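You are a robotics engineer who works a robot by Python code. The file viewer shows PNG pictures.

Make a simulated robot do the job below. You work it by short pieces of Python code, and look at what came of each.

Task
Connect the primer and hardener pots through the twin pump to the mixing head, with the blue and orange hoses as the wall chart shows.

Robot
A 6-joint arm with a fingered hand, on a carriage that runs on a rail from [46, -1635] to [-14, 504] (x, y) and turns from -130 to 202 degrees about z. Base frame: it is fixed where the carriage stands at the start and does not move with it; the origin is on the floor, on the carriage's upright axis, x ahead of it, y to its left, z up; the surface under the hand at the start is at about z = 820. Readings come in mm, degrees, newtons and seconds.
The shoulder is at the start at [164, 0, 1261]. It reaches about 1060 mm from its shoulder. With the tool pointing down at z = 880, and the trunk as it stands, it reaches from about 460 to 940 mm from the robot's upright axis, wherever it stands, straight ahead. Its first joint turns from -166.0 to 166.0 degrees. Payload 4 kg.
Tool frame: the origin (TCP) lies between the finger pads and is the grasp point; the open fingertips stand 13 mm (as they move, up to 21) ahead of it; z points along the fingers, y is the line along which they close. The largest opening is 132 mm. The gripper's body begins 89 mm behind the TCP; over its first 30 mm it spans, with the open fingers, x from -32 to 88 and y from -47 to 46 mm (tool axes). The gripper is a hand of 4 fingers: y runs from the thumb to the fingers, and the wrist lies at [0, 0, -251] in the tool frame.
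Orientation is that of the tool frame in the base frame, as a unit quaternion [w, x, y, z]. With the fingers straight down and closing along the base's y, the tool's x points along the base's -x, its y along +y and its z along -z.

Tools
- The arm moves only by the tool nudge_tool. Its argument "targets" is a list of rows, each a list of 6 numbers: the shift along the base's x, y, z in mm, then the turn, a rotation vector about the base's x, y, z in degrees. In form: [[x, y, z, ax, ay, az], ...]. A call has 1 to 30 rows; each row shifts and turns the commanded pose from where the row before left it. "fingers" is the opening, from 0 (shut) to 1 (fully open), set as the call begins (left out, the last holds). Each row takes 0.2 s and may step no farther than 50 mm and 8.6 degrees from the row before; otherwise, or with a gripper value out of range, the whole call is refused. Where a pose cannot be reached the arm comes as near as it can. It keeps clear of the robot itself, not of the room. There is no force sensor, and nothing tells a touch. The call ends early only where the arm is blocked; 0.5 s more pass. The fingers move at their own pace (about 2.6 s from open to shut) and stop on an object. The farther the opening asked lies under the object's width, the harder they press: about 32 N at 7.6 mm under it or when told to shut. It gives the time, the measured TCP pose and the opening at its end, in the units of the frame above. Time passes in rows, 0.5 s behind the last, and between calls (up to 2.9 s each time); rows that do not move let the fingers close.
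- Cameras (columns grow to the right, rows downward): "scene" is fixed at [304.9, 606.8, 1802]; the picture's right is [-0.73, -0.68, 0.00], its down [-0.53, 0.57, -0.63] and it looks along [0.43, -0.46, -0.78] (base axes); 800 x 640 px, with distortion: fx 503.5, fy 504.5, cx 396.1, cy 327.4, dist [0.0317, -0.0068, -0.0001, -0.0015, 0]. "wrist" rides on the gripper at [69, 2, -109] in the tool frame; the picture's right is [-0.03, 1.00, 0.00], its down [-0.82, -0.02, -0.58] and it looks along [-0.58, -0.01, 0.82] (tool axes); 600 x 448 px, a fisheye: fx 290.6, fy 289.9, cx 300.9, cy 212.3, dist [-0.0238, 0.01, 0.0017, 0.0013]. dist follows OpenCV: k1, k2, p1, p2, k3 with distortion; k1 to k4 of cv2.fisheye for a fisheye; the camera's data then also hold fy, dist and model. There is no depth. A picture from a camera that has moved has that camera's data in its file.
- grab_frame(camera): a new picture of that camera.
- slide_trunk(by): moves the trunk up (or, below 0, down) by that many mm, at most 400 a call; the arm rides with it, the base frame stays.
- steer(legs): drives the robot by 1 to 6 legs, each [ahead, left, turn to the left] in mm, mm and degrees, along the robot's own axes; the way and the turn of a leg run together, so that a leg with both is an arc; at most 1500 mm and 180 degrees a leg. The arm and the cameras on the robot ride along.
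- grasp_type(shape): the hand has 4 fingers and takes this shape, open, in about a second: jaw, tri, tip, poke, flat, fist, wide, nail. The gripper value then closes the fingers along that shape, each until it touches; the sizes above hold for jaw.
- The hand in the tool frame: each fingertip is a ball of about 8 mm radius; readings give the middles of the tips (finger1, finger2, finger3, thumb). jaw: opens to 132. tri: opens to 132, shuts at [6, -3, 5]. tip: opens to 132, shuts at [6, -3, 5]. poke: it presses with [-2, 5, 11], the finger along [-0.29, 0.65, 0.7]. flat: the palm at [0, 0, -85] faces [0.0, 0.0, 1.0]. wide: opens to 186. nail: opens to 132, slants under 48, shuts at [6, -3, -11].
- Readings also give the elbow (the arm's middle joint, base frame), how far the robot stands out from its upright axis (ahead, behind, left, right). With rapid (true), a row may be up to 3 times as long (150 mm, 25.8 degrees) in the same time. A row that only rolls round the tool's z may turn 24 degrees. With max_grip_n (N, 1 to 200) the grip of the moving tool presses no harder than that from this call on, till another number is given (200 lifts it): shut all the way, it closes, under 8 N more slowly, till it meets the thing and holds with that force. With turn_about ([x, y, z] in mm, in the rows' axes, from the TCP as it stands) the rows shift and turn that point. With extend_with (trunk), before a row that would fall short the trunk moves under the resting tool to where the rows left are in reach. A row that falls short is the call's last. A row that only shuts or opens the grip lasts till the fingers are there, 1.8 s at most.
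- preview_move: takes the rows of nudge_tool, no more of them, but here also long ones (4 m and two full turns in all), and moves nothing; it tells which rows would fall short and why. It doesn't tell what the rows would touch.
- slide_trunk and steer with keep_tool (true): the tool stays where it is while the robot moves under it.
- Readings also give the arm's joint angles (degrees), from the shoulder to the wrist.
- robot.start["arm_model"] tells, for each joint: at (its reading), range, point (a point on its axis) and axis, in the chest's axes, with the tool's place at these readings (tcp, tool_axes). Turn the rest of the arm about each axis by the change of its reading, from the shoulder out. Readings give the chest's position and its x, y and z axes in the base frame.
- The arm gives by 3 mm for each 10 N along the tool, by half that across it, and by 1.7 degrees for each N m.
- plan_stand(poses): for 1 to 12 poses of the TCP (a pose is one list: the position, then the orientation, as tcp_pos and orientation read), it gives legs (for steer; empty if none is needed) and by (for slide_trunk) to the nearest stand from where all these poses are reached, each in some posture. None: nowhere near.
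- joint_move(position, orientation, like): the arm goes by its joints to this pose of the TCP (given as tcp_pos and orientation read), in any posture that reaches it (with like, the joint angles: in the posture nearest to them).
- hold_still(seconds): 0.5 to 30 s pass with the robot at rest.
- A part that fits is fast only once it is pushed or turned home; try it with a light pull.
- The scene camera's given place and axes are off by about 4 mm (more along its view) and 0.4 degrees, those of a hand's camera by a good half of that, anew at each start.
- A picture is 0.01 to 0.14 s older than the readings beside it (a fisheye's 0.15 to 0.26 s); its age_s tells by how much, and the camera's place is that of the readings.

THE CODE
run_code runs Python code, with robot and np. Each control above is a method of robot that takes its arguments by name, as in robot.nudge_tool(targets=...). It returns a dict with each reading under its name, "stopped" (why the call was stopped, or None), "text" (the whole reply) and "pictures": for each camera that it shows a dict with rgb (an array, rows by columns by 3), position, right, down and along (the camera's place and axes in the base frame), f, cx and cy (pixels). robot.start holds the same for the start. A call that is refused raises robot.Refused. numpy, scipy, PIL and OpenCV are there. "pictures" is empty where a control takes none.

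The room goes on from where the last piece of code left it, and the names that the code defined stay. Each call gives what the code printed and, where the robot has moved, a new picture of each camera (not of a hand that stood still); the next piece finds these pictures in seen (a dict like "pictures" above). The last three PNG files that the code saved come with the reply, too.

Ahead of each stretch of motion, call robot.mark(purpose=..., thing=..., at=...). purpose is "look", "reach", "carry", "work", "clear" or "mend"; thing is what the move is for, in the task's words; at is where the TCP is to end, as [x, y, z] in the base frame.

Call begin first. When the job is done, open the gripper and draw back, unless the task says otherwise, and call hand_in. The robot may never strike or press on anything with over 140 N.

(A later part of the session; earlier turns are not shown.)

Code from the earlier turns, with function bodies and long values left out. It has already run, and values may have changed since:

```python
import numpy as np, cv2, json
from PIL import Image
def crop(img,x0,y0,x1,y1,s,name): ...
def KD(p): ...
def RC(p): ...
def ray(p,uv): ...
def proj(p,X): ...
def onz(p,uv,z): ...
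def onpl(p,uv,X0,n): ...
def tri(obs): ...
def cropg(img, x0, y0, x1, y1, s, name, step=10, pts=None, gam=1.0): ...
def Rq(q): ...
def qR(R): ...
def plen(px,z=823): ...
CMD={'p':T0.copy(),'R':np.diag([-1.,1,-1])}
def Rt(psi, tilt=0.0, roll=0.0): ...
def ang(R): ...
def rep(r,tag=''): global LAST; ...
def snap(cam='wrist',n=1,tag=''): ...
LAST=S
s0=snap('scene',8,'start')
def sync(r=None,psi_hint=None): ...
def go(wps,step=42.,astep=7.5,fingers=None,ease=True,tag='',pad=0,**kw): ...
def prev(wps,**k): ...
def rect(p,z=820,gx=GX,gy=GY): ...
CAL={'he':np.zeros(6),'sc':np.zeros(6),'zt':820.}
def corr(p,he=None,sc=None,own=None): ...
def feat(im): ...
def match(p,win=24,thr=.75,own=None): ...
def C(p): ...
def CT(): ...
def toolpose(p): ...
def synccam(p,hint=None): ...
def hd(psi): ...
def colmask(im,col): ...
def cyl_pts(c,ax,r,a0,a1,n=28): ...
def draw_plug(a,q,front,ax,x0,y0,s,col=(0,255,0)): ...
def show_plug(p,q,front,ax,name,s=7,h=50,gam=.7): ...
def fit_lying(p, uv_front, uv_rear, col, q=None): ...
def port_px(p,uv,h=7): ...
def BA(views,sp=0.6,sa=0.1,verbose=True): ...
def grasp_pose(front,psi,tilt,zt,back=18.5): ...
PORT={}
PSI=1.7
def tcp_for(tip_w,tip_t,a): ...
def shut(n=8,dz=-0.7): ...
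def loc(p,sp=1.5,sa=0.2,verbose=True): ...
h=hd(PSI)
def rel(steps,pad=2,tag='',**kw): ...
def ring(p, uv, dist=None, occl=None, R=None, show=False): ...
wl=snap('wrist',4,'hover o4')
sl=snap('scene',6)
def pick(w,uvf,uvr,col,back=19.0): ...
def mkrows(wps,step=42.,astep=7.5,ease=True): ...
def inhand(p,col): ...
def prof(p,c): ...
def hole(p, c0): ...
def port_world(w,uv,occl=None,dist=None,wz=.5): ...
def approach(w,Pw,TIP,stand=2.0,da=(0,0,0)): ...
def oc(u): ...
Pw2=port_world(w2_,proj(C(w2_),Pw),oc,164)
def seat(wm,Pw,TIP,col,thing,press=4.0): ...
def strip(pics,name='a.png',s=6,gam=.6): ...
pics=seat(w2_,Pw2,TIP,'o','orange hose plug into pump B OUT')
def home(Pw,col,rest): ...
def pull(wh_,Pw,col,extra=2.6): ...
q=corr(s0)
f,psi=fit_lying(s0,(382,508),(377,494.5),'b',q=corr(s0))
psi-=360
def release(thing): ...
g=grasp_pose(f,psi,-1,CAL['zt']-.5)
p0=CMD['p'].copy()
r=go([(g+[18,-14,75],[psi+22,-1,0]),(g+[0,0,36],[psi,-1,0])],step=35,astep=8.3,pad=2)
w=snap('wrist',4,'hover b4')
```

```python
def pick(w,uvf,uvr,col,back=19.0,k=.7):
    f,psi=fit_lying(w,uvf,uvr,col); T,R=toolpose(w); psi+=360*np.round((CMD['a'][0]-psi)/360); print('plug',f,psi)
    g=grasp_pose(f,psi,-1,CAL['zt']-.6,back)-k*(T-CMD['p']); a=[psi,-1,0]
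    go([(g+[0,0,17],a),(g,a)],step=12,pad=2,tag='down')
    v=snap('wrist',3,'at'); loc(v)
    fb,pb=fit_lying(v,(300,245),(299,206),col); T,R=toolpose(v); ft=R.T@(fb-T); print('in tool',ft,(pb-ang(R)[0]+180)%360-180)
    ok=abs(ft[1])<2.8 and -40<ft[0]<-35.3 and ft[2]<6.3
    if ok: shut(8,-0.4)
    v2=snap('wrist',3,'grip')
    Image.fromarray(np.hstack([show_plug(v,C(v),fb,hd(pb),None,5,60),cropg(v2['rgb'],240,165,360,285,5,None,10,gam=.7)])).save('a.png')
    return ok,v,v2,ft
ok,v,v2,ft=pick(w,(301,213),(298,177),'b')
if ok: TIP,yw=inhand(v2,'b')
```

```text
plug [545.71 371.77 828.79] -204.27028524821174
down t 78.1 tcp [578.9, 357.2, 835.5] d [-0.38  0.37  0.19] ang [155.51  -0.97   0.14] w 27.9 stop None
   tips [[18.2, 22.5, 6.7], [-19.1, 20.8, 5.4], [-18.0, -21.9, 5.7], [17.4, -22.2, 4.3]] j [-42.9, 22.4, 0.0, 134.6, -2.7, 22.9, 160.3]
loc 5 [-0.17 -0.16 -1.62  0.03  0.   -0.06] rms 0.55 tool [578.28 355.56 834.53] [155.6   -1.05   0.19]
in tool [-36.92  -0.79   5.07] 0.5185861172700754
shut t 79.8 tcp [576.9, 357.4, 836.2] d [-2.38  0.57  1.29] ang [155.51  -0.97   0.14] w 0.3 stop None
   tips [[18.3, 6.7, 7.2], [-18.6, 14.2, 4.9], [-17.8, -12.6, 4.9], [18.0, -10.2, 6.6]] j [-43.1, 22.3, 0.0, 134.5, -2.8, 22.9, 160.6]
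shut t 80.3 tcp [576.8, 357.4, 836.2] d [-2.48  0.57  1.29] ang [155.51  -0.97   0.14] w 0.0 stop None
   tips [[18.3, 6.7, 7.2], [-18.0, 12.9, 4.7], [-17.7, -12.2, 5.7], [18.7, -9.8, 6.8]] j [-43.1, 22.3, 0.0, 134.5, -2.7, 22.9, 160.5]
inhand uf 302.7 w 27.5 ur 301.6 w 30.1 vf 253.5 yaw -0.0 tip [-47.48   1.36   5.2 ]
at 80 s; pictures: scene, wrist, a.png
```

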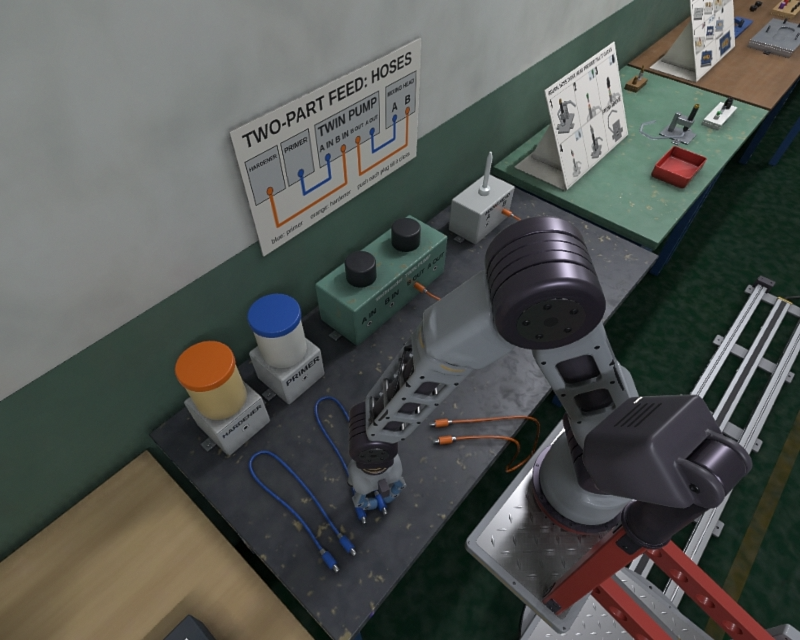

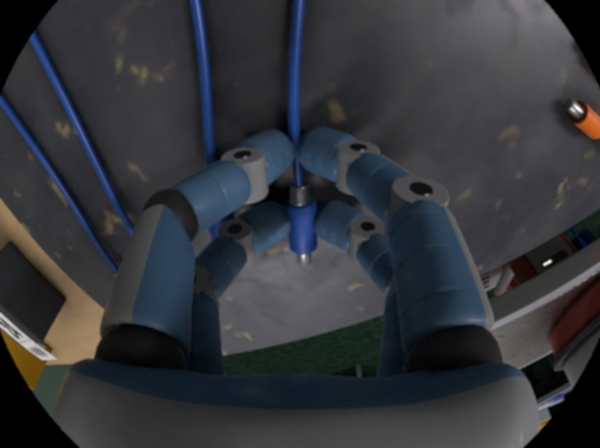

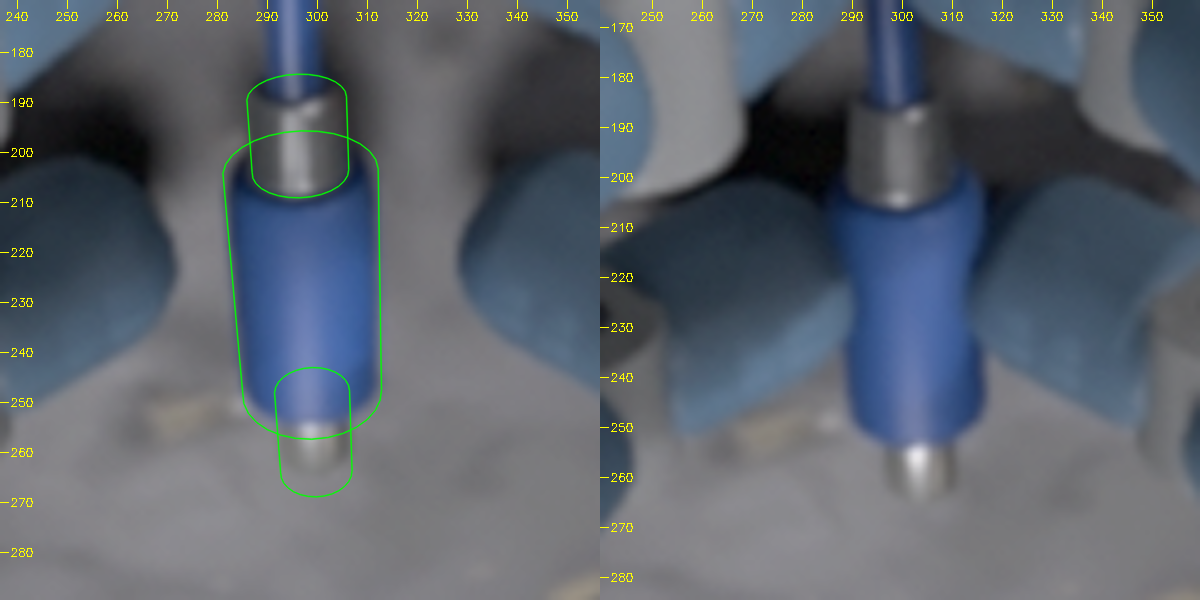

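```python
loc(v2)
PORT['AOUT']=np.array([869.7,-161.6,870.9])
a=[PSI-.8,0.5,0]; pre=tcp_for(PORT['AOUT']-14*h,TIP,a); print(pre)
p0=CMD['p'].copy(); a0=CMD['a'][0]
wps=[(p0+[0,0,25],[a0+1,-1,0]),(p0+[25,-45,95],[a0+45,0,0]),([665,150,960],[a0+105,0,0]),([715,-70,945],[-45,0,0]),(pre+[-45,0,25],[-10,.5,0]),(pre+[-16,0,2],[a[0]-1,.5,0]),(pre,a)]
rows,Q=mkrows(wps,35,8.4); print(len(rows)); prev(wps,step=35,astep=8.4)
```

```text
loc 4 [-0.36 -0.07  0.46 -0.    0.04 -0.08] rms 0.31 tool [578.49 356.74 835.53] [155.49  -1.03   0.22]
[ 808.21 -164.12  875.69]
31
31 every row is in reach
fingertips at the last pose, as now bent (base frame): [[788.0, -158.0, 868.0], [824.0, -151.0, 871.0], [825.0, -176.0, 871.0], [789.0, -174.0, 868.0]]
at 80 s; pictures: scene, wrist
```

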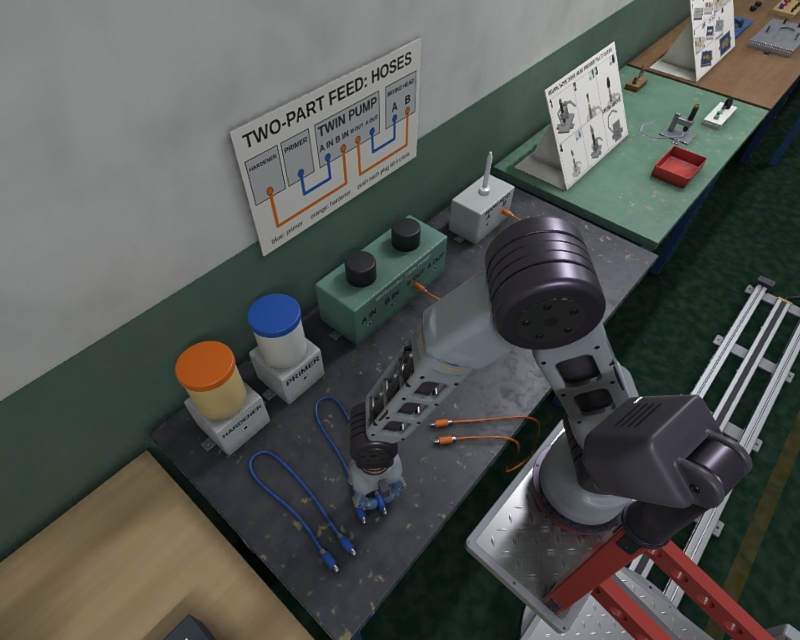

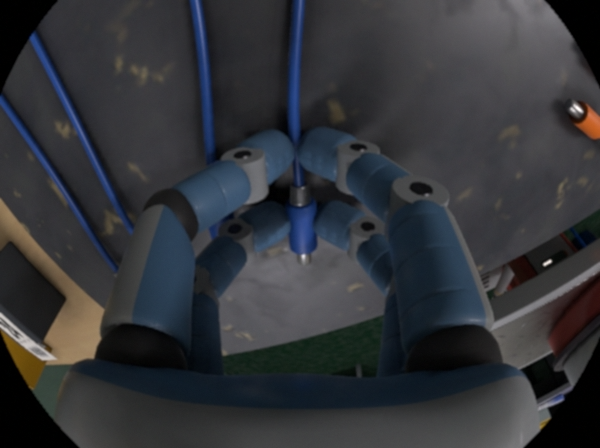

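```python
robot.mark(purpose='carry',thing='blue hose to pump A OUT',at=[round(x) for x in pre+26*h])
r=go(wps,step=35,astep=8.4,pad=2)
w=snap('wrist',4,'preAOUT'); loc(w); print('err',toolpose(w)[0]-CMD['p'])
Image.fromarray(np.hstack([cropg(x['rgb'],250,130,350,320,6,None,10,gam=.7) for x in (v2,w)])).save('a.png')
TIP,yw=inhand(w,'b')
```

```text
t 86.6 tcp [807.2, -163.3, 876.3] d [-0.31  0.82  0.61] ang [ 0.8   0.46 -0.35] w 0.0 stop None
   tips [[18.3, 6.7, 7.2], [-18.0, 12.9, 4.7], [-17.7, -12.2, 5.7], [19.6, -10.2, 6.7]] j [27.5, 35.0, 0.0, 100.0, 0.0, 44.4, -117.8]
 t 87.3 tcp [808.1, -163.5, 875.4] d [-0.11  0.62 -0.29] ang [ 0.8   0.57 -0.35] w 0.0 stop None
   tips [[18.3, 6.7, 7.2], [-18.0, 12.9, 4.7], [-17.7, -12.2, 5.7], [19.6, -10.2, 6.7]] j [27.4, 35.0, 0.0, 100.0, 0.0, 44.4, -117.6]
loc 11 [-0.78 -0.01  0.4  -0.03  0.04 -0.04] rms 1.55 tool [ 807.79 -163.89  875.14] [ 0.89  0.6  -0.25]
err [-0.42  0.23 -0.55]
inhand uf 302.8 w 28.0 ur 298.4 w 27.3 vf 253.8 yaw 3.9 tip [-47.66   2.4    5.2 ]
at 87 s; pictures: scene, wrist, a.png
```

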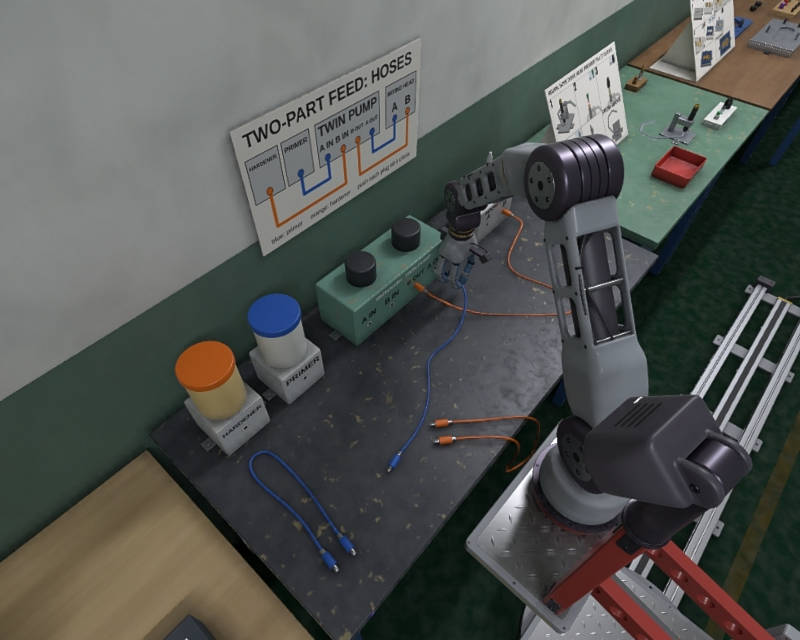

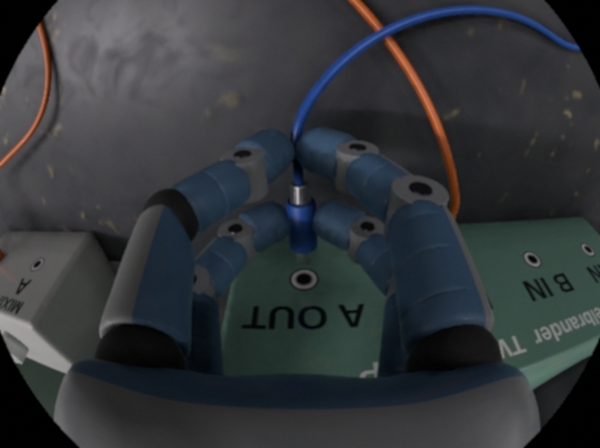

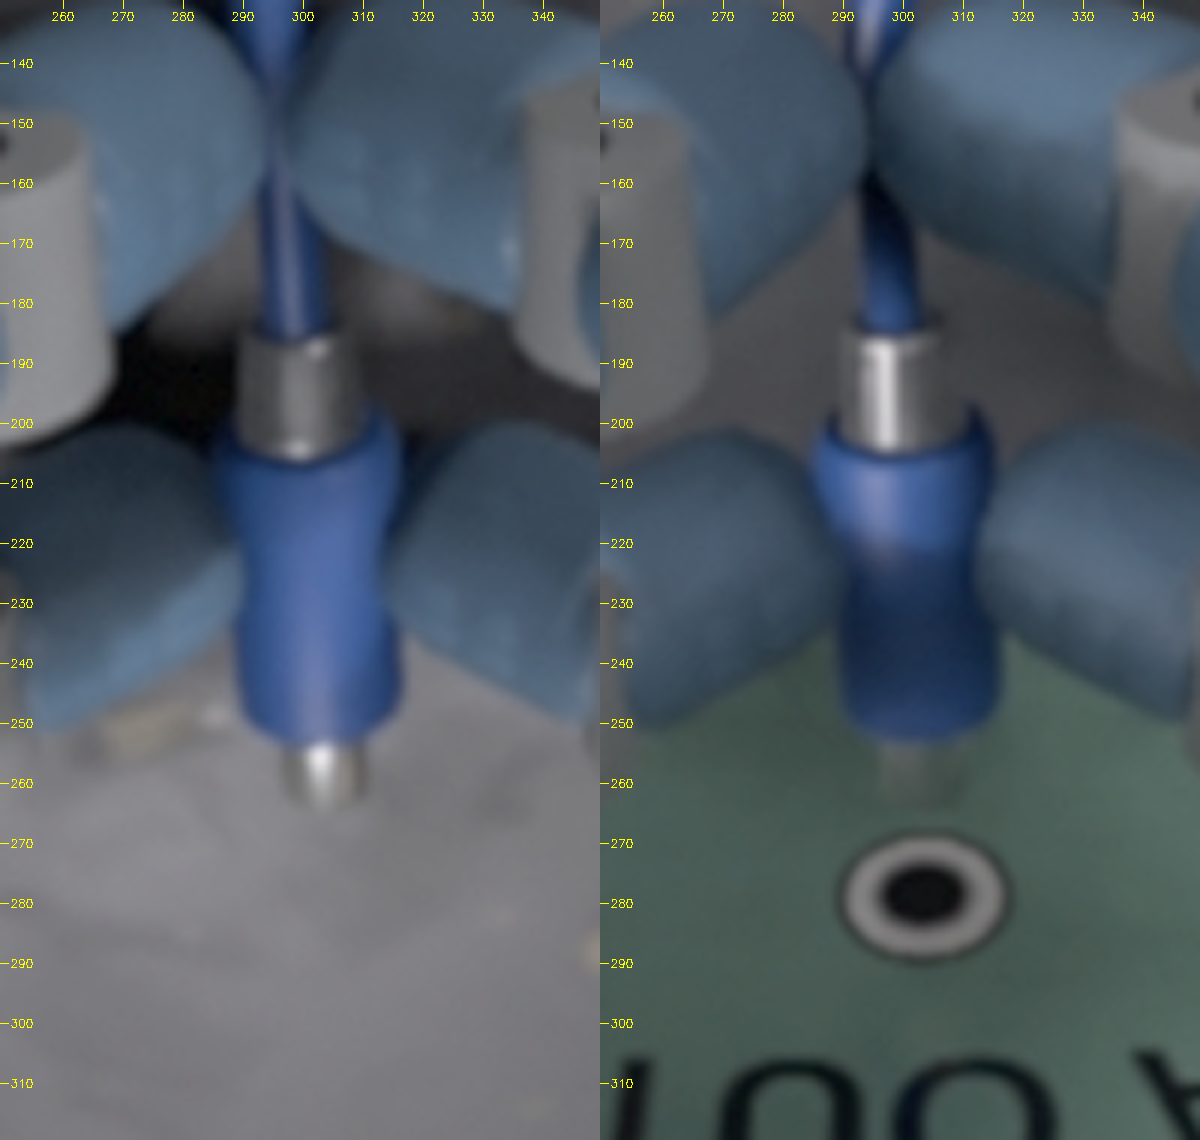

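```python
TIP=np.array([-47.8,1.6,5.6])
Pw=port_world(w,port_px(w,(303.5,279),9))
r=approach(w,Pw,TIP,da=np.array([-.8,0,0]))
wm=snap('wrist',4,'mouthAOUT'); loc(wm); T,R=toolpose(wm); print('err',T-CMD['p'],'tip-port',T+R@TIP-Pw)
def oc(u): return u[1]<258 and abs(u[0]-302)<14
Pw2=port_world(wm,proj(C(wm),Pw),oc,164); e=T+R@TIP-Pw2; print('tip-port',e)
def enter(wm,Pw,TIP,col,thing):
    T,R=toolpose(wm); e=Pw-(T+R@TIP); fw=e@h; lat=e-fw*h
    robot.mark(purpose='work',thing=thing,at=[round(x) for x in T+(fw+12)*h])
    rel([lat*.8+fw*.4*h,(fw*.6+1)*h,2*h,1.5*h],pad=2,tag='enter')
    w=snap('wrist',3,'enter'); loc(w); t2,_=inhand(w,col); T2,R2=toolpose(w); print('tip-port',T2+R2@TIP-Pw); return w,(T2+R2@TIP-Pw)@h
pics=[wm]
if np.hypot(e[1],e[2])<1.3:
    we_,dep=enter(wm,Pw2,TIP,'b','blue hose plug into pump A OUT'); pics.append(we_)
strip(pics,s=8)
```

```text
ring [-61.25   1.27   4.4 ] [303.6 278.7] 72 0.037 [ 869.06 -161.69  871.38] [ 869.62 -161.69  870.9 ]
move [11.69  0.49  1.1 ]
approach t 88.8 tcp [818.8, -162.3, 876.3] d [-1.1   1.33 -0.49] ang [ 0.23  0.11 -0.  ] w 0.0 stop None
   tips [[18.3, 6.7, 7.2], [-18.0, 12.9, 4.7], [-17.7, -12.2, 5.7], [19.6, -10.2, 6.7]] j [27.0, 36.3, 0.0, 97.5, 0.2, 46.1, -116.9]
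loc 10 [-0.12 -1.97  0.93 -0.09 -0.05  0.  ] rms 2.43 tool [ 818.76 -163.72  875.49] [0.33 0.3  0.03]
err [-1.15 -0.09 -1.3 ] tip-port [-2.76 -0.15 -1.  ]
ring [-51.11   2.07   4.93] [304.66 266.23] 56 0.036 [ 869.88 -161.35  870.83] [ 869.81 -161.35  870.9 ]
tip-port [-3.27 -0.49 -0.73]
enter t 90.2 tcp [825.8, -161.4, 876.9] d [-1.88  1.68 -0.47] ang [ 0.23 -0.    0.  ] w 0.0 stop None
   tips [[18.3, 6.7, 7.2], [-18.0, 12.9, 4.7], [-17.7, -12.2, 5.7], [19.4, -9.4, 6.8]] j [26.5, 36.8, 0.0, 96.1, 0.1, 47.0, -116.4]
loc 9 [-0.23 -0.36 -1.27 -0.07 -0.08 -0.07] rms 0.51 tool [ 825.59 -162.4   876.73] [0.32 0.17 0.04]
inhand uf 301.5 w 28.0 ur 297.6 w 26.9 vf 252.3 yaw 3.3 tip [-46.56   1.51   5.2 ]
tip-port [3.55 0.82 0.4 ]
at 90 s; pictures: scene, wrist, a.png
```

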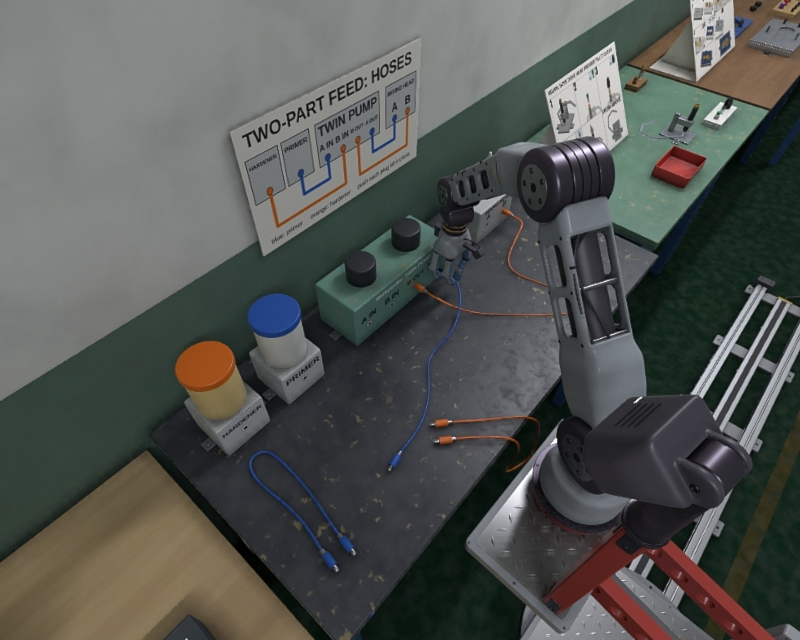

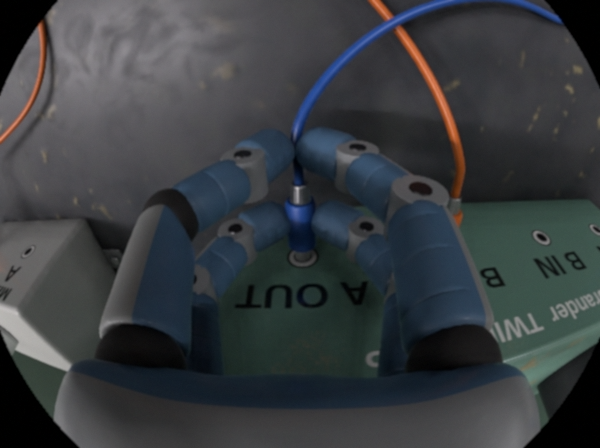

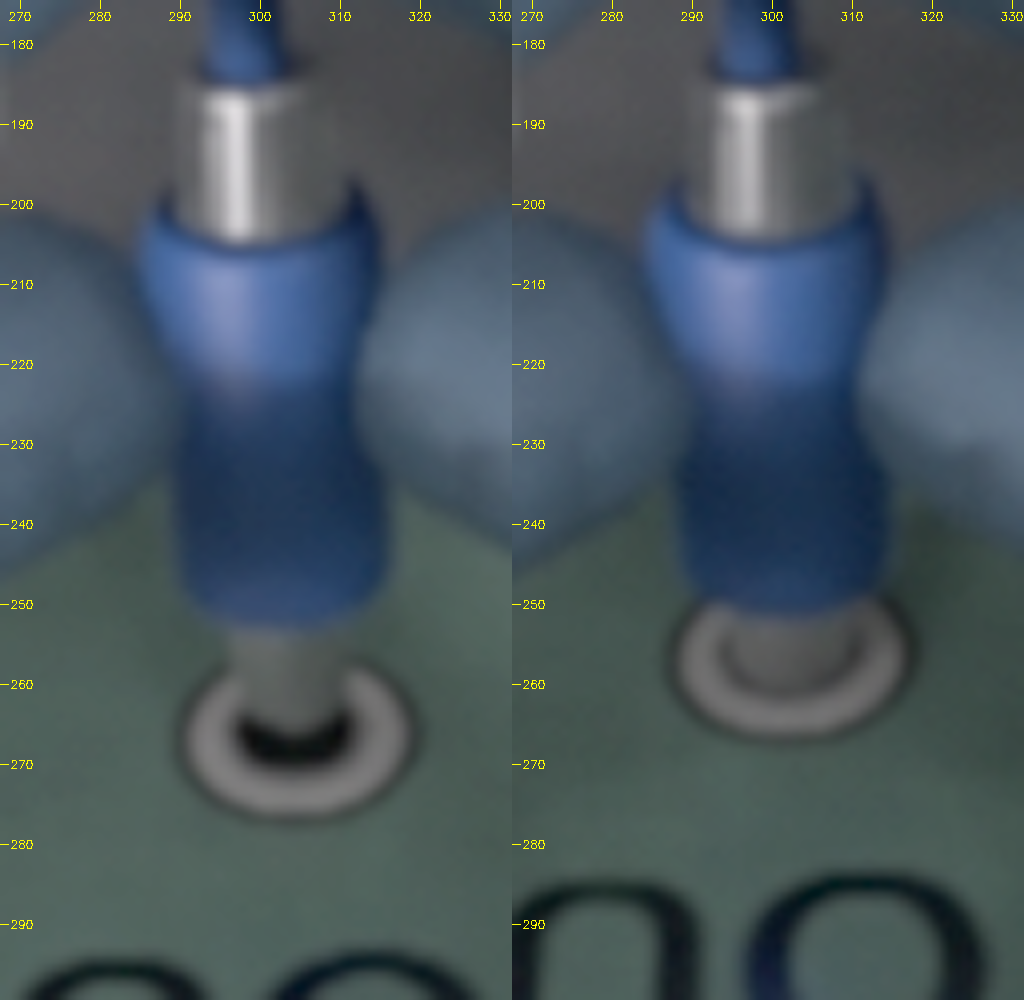

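```python
PORT['AOUT']=Pw2
def home(Pw,col,rest,lat=(0,0,0)):
    rel([rest/4*h+np.array(lat)/4]*4,pad=3,max_grip_n=25,fingers=0.0,tag='home')
    w=snap('wrist',3,'home'); loc(w); t3,_=inhand(w,col); T3,R3=toolpose(w); d=(T3+R3@t3-Pw)@h; print('depth',d,'lag',(CMD['p']-T3)@h); return w,d
wh_,d=home(Pw2,'b',13.2,(0,-.5,-.3)); pics=[wh_]
if d>11: pics.append(pull(wh_,Pw2,'b',extra=1.5))
strip(pics,s=8)
```

```text
home t 91.7 tcp [836.5, -162.4, 877.2] d [-4.37  0.79  0.13] ang [ 0.23 -0.11  0.23] w 0.0 stop None
   tips [[18.3, 3.2, 5.1], [-18.3, 12.8, 4.4], [-18.1, -10.7, 4.4], [18.9, -7.2, 5.7]] j [26.1, 38.0, 0.0, 94.0, 0.1, 48.2, -116.0]
loc 11 [-0.19  0.13 -0.23 -0.17 -0.09  0.02] rms 1.21 tool [ 835.13 -161.95  876.67] [0.37 0.   0.04]
inhand uf 301.8 w 28.4 ur 297.6 w 27.0 vf 252.6 yaw 3.7 tip [-46.78   1.76   5.2 ]
depth 12.087444763430007 lag 5.70483441400168
pull t 93.2 tcp [833.5, -162.6, 877.1] d [-0.17  0.81  0.03] ang [0.34 0.34 0.11] w 0.0 stop None
   tips [[17.9, 4.5, 5.7], [-18.1, 11.1, 5.2], [-17.2, -12.2, 5.0], [19.0, -7.8, 5.5]] j [26.2, 37.5, 0.0, 94.7, 0.3, 47.5, -116.2]
loc 11 [-1.82  0.62 -0.02 -0.19 -0.03 -0.04] rms 1.01 tool [ 834.09 -162.09  877.26] [ 0.36  0.47 -0.08]
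inhand uf 302.1 w 29.4 ur 298.2 w 27.2 vf 253.4 yaw 3.2 tip [-47.4    1.82   5.2 ]
depth 11.713607395005093 lag -0.46327433051311584
at 93 s; pictures: scene, wrist, a.png
```

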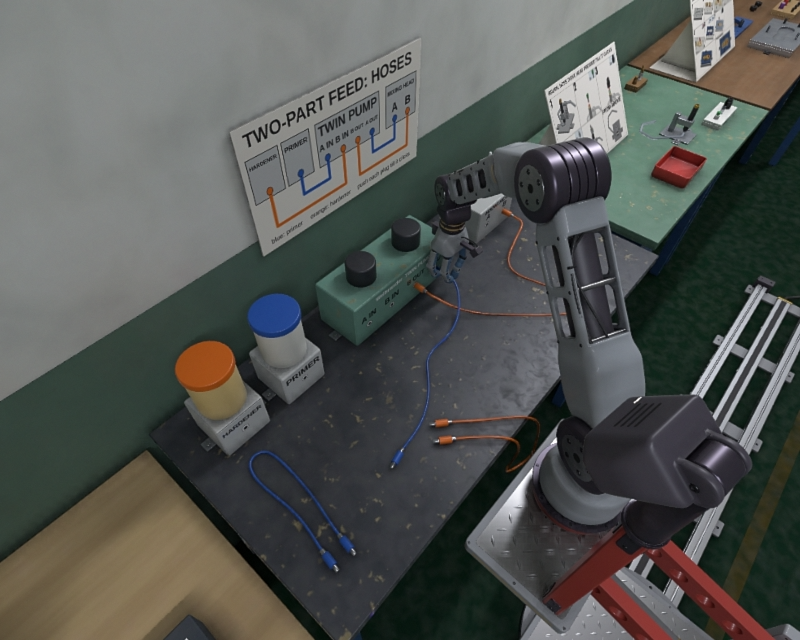

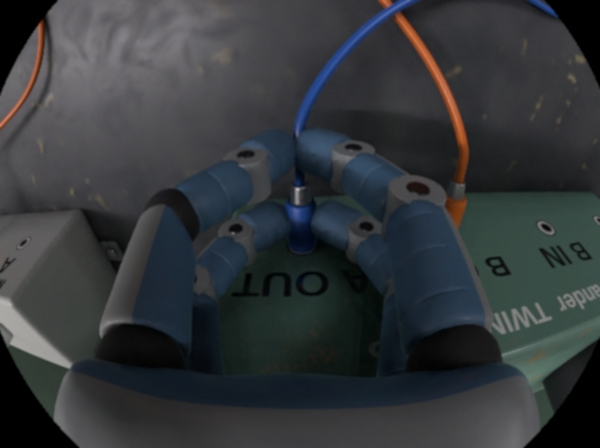

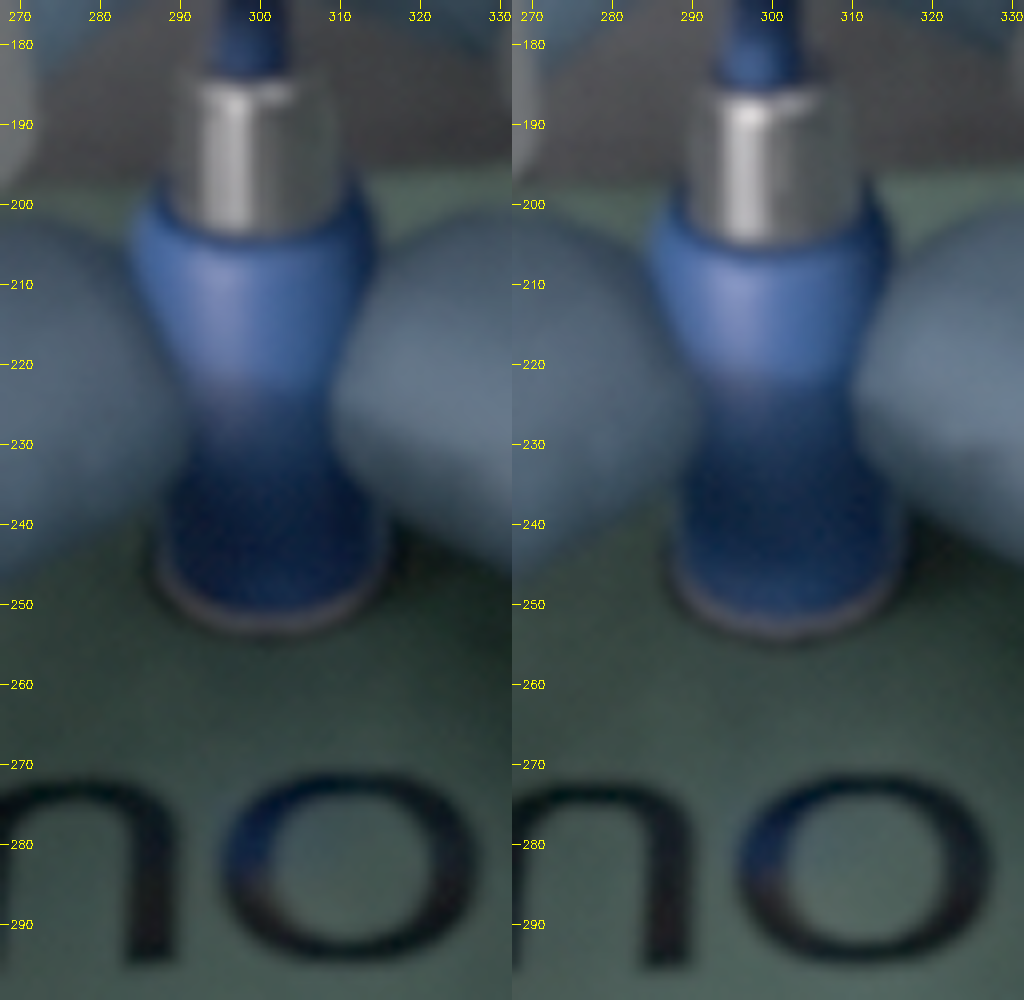

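```python
sk=snap('scene',6)
f,psi=fit_lying(sk,(392.5,464.5),(399,454.5),'b',q=corr(sk)); print(f,psi)
show_plug(sk,corr(sk),f,hd(psi),'a.png',12,35)
g=grasp_pose(f,psi,-1,CAL['zt']-.5); print(g)
ch=np.array(LAST['chest position']); az=np.degrees(np.arctan2(g[1]-ch[1],g[0]-ch[0])); print(az,-90-psi+az,np.linalg.norm((g-ch)[:2]))
```

```text
[593.18 286.97 828.79] 104.5597895952657
[602.33 251.73 834.2 ]
27.00154461633147 -167.55824497893423 342.57382758489115
at 93 s; pictures: a.png
```

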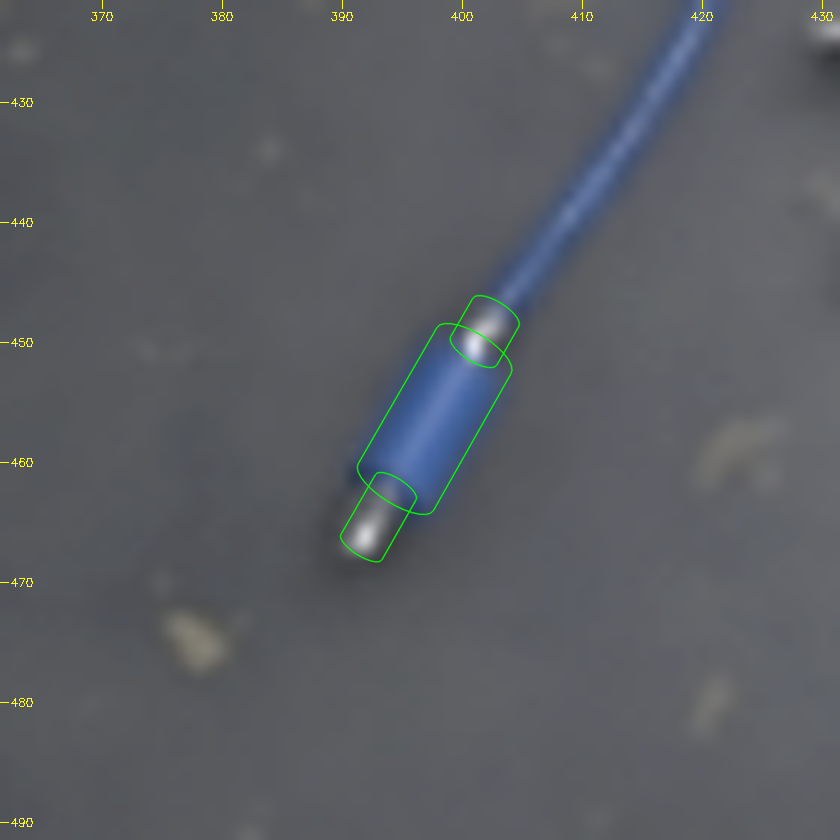

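```python
release('blue hose plug in pump A OUT')
robot.mark(purpose='reach',thing='blue hose, second plug',at=[round(v) for v in g])
p0=CMD['p'].copy()
r=go([(p0+[-8,0,30],[1,0,0]),(p0+[-45,25,80],[10,0,0]),([690,60,965],[50,0,0]),(g+[10,-22,72],[psi-9,-1,0]),(g+[0,0,36],[psi,-1,0])],step=40,astep=8.3,pad=2)
w=snap('wrist',4,'hover b3'); loc(w); print('err',toolpose(w)[0]-CMD['p'])
cropg(w['rgb'],200,80,400,300,4,'b.png',20,gam=.7)
uvf,uvr=proj(C(w),[f,f-28*hd(psi)])
ok,v,v2,ft=pick(w,uvf,uvr,'b')
if ok: TIP,yw=inhand(v2,'b'); loc(v2)
```

```text
open t 94.2 tcp [833.3, -163.2, 876.3] d [-1.87  0.16 -0.77] ang [0.34 0.23 0.11] w 28.2 stop None
   tips [[17.6, 22.1, 5.1], [-19.1, 22.2, 5.1], [-18.0, -20.9, 5.8], [18.6, -21.2, 5.3]] j [26.3, 37.6, 0.0, 94.7, 0.2, 47.6, -116.2]
 t 98.7 tcp [602.5, 251.7, 870.3] d [ 0.17 -0.03  0.1 ] ang [104.47  -1.24  -0.09] w 27.7 stop None
   tips [[18.2, 21.1, 4.5], [-17.8, 20.3, 5.1], [-18.0, -20.9, 5.8], [18.6, -21.2, 5.3]] j [-27.4, 14.1, 0.0, 139.7, -2.6, 26.5, -164.2]
loc 5 [ 0.44 -0.56 -0.51 -0.   -0.04 -0.1 ] rms 0.42 tool [602.44 251.5  870.26] [104.4   -1.13  -0.  ]
err [ 0.11 -0.24  0.06]
plug [593.22 289.81 828.79] 103.34609383350627
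down t 100.5 tcp [600.4, 255.2, 834.7] d [-1.27  1.13  0.64] ang [103.39  -1.13   0.13] w 27.8 stop None
   tips [[18.2, 21.1, 4.5], [-17.8, 20.3, 5.1], [-18.0, -20.9, 5.8], [18.6, -21.2, 5.3]] j [-27.9, 19.5, 0.0, 140.8, -3.0, 19.9, -162.2]
loc 4 [ 0.69  1.08  0.07  0.04 -0.02 -0.11] rms 0.32 tool [600.5  254.46 833.94] [103.42  -1.04  -0.02]
in tool [-36.24  -1.27   4.5 ] -0.03234662644405262
shut t 102.4 tcp [600.5, 255.2, 835.1] d [-1.17  1.13  1.44] ang [103.49  -1.24  -0.1 ] w 1.5 stop None
   tips [[18.5, 9.4, 6.2], [-17.7, 14.0, 4.9], [-18.2, -12.6, 3.5], [17.7, -7.1, 6.2]] j [-28.1, 19.5, 0.0, 140.9, -3.7, 19.9, -161.4]
shut t 102.9 tcp [600.5, 255.1, 835.0] d [-1.17  1.03  1.34] ang [103.49  -1.25  -0.26] w 0.3 stop None
   tips [[18.5, 9.4, 6.2], [-17.7, 14.0, 4.9], [-17.1, -12.0, 4.2], [17.5, -5.9, 6.7]] j [-28.1, 19.5, 0.0, 140.9, -3.7, 19.9, -161.5]
inhand uf 302.6 w 28.1 ur 301.9 w 30.6 vf 254.4 yaw -0.4 tip [-48.13   1.22   5.2 ]
loc 5 [ 0.42 -1.01 -1.27 -0.03  0.04 -0.18] rms 0.56 tool [600.89 254.38 834.31] [103.34  -1.2   -0.01]
at 103 s; pictures: scene, wrist, b.png, a.png
```

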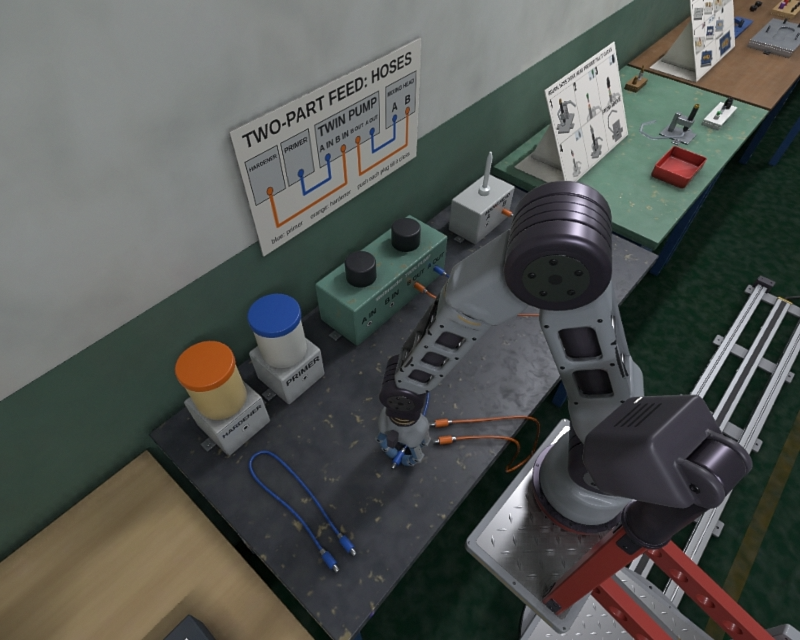

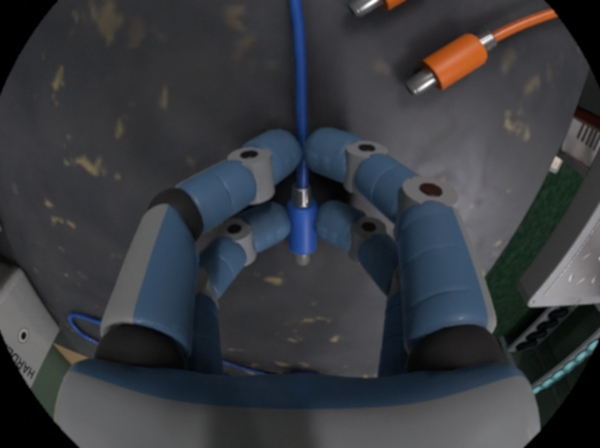

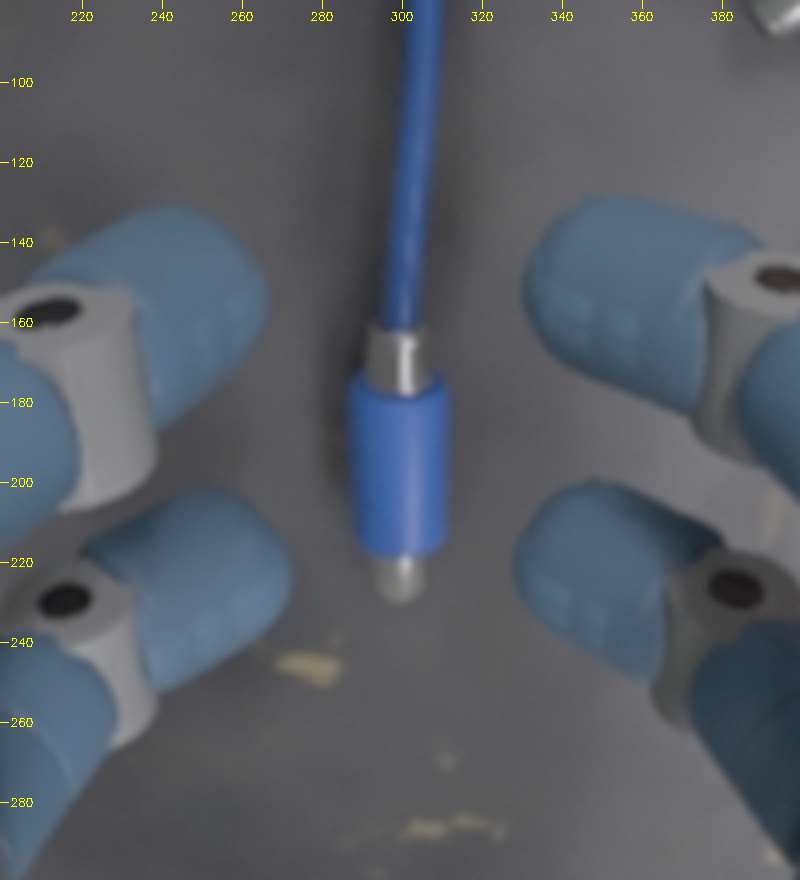

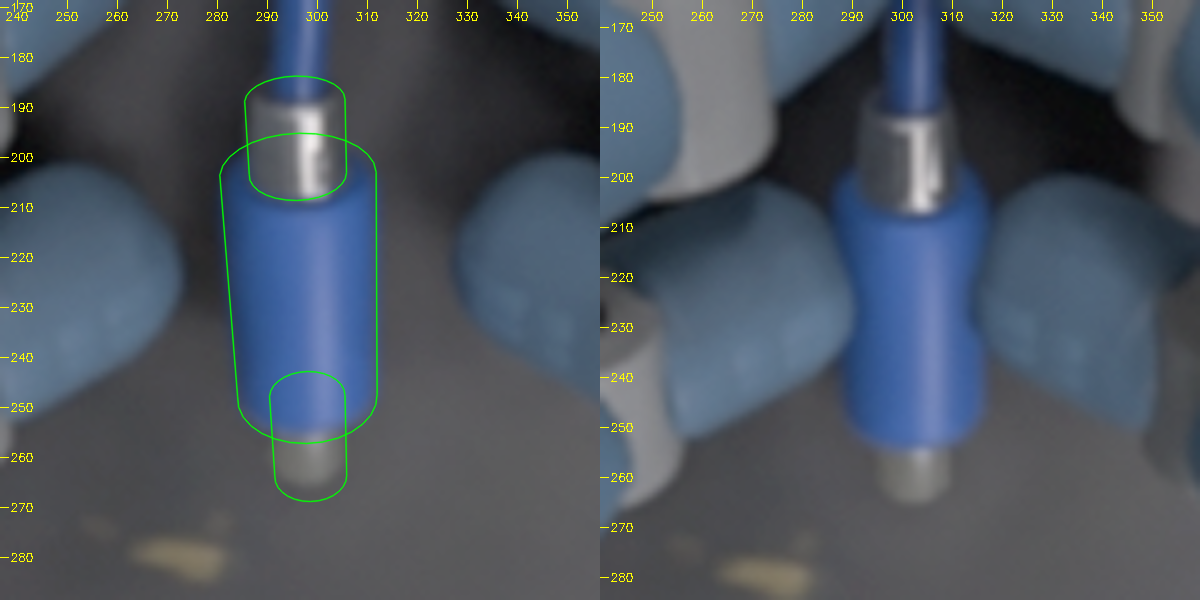

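```python
PORT['HA']=np.array([876.3,-396.7,870.9])
a=[PSI+.3,0.5,0]; pre=tcp_for(PORT['HA']-14*h,TIP,a); print(pre)
p0=CMD['p'].copy(); a0=CMD['a'][0]
wps=[(p0+[1,-4,24],[a0-1,-1,0]),([604,160,950],[86,0,0]),([595,-20,1050],[58,0,0]),([605,-230,1065],[30,0,0]),([685,-385,985],[8,0,0]),(pre+[-50,-2,32],[a[0],.5,0]),(pre+[-16,0,2],a),(pre,a)]
prev(wps,step=42,astep=8.4)
robot.mark(purpose='carry',thing='blue hose to mixing head A',at=[round(x) for x in pre+26*h])
r=go(wps,step=42,astep=8.4,pad=2)
w=snap('wrist',4,'preHA'); loc(w); print('err',toolpose(w)[0]-CMD['p'])
Image.fromarray(np.hstack([cropg(x['rgb'],250,130,350,320,6,None,10,gam=.7) for x in (v2,w)])).save('a.png')
TIP,yw=inhand(w,'b')
```

```text
[ 814.2  -400.01  875.68]
28 every row is in reach
fingertips at the last pose, as now bent (base frame): [[795.0, -391.0, 869.0], [830.0, -386.0, 871.0], [831.0, -412.0, 872.0], [795.0, -407.0, 869.0]]
 t 109.0 tcp [812.6, -398.2, 875.4] d [-1.6   1.81 -0.28] ang [ 2.18  0.57 -0.13] w 0.3 stop None
   tips [[18.5, 9.4, 6.2], [-16.6, 13.1, 5.2], [-17.1, -12.0, 4.2], [17.5, -5.9, 6.7]] j [44.4, 52.6, 0.0, 65.1, 0.4, 61.8, -136.3]
loc 11 [-0.53 -0.48 -0.74 -0.19  0.04 -0.03] rms 0.76 tool [ 812.25 -398.79  875.51] [ 2.22  0.61 -0.23]
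err [-1.95  1.22 -0.17]
inhand uf 301.4 w 27.2 ur 299.1 w 28.3 vf 253.9 yaw 1.2 tip [-47.73   0.98   5.2 ]
at 109 s; pictures: scene, wrist, a.png
```

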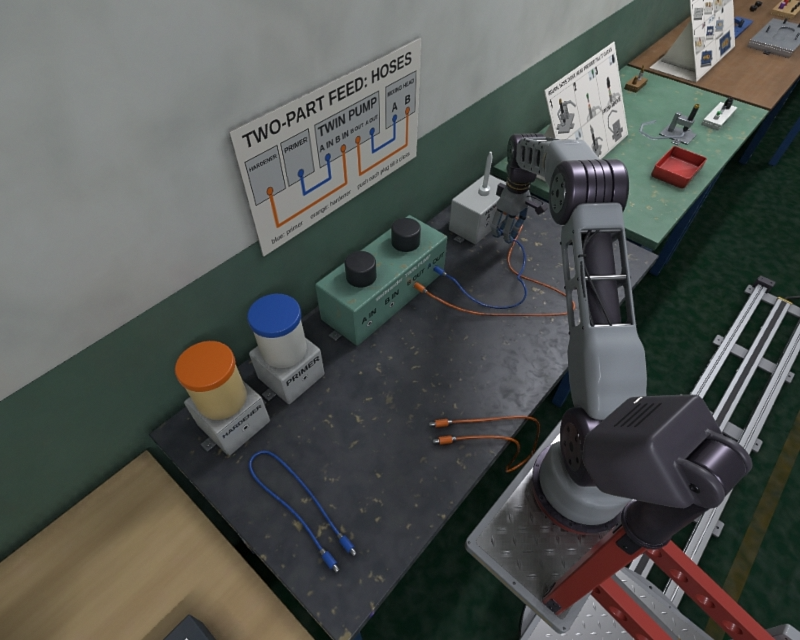

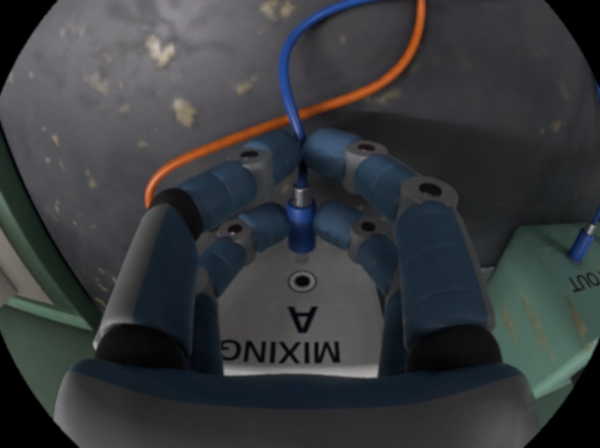

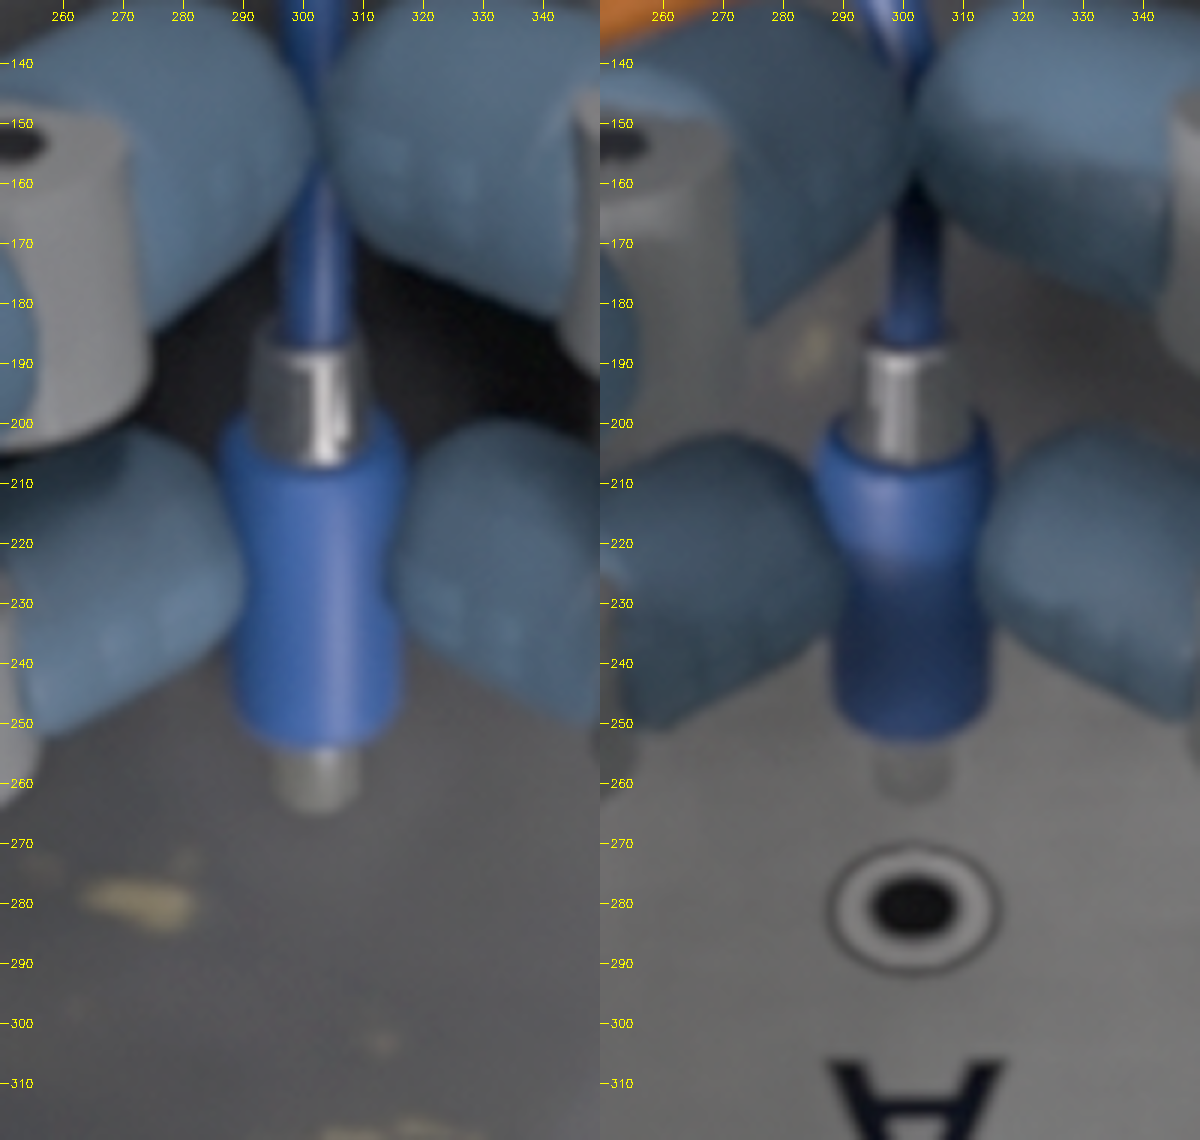

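```python
def insert1(w,TIP,uv,col,thing,da=(0,0,0),wz=.5):
    Pw=port_world(w,port_px(w,uv,9),wz=wz)
    approach(w,Pw,TIP,da=np.array(da,float))
    wm=snap('wrist',4,'mouth'); loc(wm); T,R=toolpose(wm); print('err',T-CMD['p'],'tip-port',T+R@TIP-Pw)
    ut=proj(CT(),TIP)
    Pw2=port_world(wm,proj(C(wm),Pw),lambda u: u[1]<ut[1]-1 and abs(u[0]-ut[0])<14,164,wz=wz); e=T+R@TIP-Pw2; print('tip-port',e)
    pics=[wm]; dep=None
    if np.hypot(e[1],e[2])<1.5:
        we_,dep=enter(wm,Pw2,TIP,col,thing); pics.append(we_)
    strip(pics,s=8); return Pw2,dep,pics
TIP=np.array([-47.4,0.6,5.2])
Pw2,dep,pics=insert1(w,TIP,(302,281),'b','blue hose plug into mixing head A',da=(-.4,0,0))
```

```text
ring [-64.37   0.14   5.45] [301.81 280.83] 72 0.029 [ 876.62 -396.17  870.74] [ 876.44 -396.17  870.9 ]
move [14.87  0.47  0.01]
approach t 110.7 tcp [827.2, -397.7, 875.3] d [-1.87  1.84 -0.39] ang [ 1.72  0.57 -0.01] w 0.3 stop None
   tips [[18.5, 9.4, 6.2], [-16.6, 13.1, 5.2], [-17.1, -12.0, 4.2], [17.5, -5.9, 6.7]] j [43.6, 54.3, 0.0, 61.7, 0.4, 63.5, -135.0]
loc 11 [-1.25 -0.55  0.48 -0.03  0.08 -0.05] rms 0.93 tool [ 826.64 -399.    875.33] [ 1.74  0.61 -0.15]
err [-2.43  0.53 -0.36] tip-port [-2.48 -0.81 -0.19]
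ring [-50.45   1.03   5.55] [302.79 264.67] 47 0.021 [ 877.09 -396.46  870.32] [ 876.48 -396.46  870.9 ]
tip-port [-2.73 -0.52  0.02]
enter t 112.1 tcp [832.6, -398.8, 876.0] d [-3.7   0.17  0.33] ang [ 1.72  0.57 -0.01] w 0.1 stop None
   tips [[18.1, 9.8, 7.1], [-16.6, 13.1, 5.2], [-17.1, -11.0, 4.5], [17.5, -5.9, 6.7]] j [43.3, 55.0, 0.0, 60.1, 0.4, 64.3, -134.7]
loc 8 [-0.95 -0.59  0.87 -0.06  0.08  0.01] rms 0.44 tool [ 832.94 -399.39  875.79] [ 1.75  0.67 -0.19]
inhand uf 302.8 w 27.8 ur 299.7 w 28.2 vf 252.1 yaw 2.4 tip [-46.45   1.98   5.2 ]
tip-port [ 3.58 -0.89  0.53]
at 112 s; pictures: scene, wrist, a.png
```

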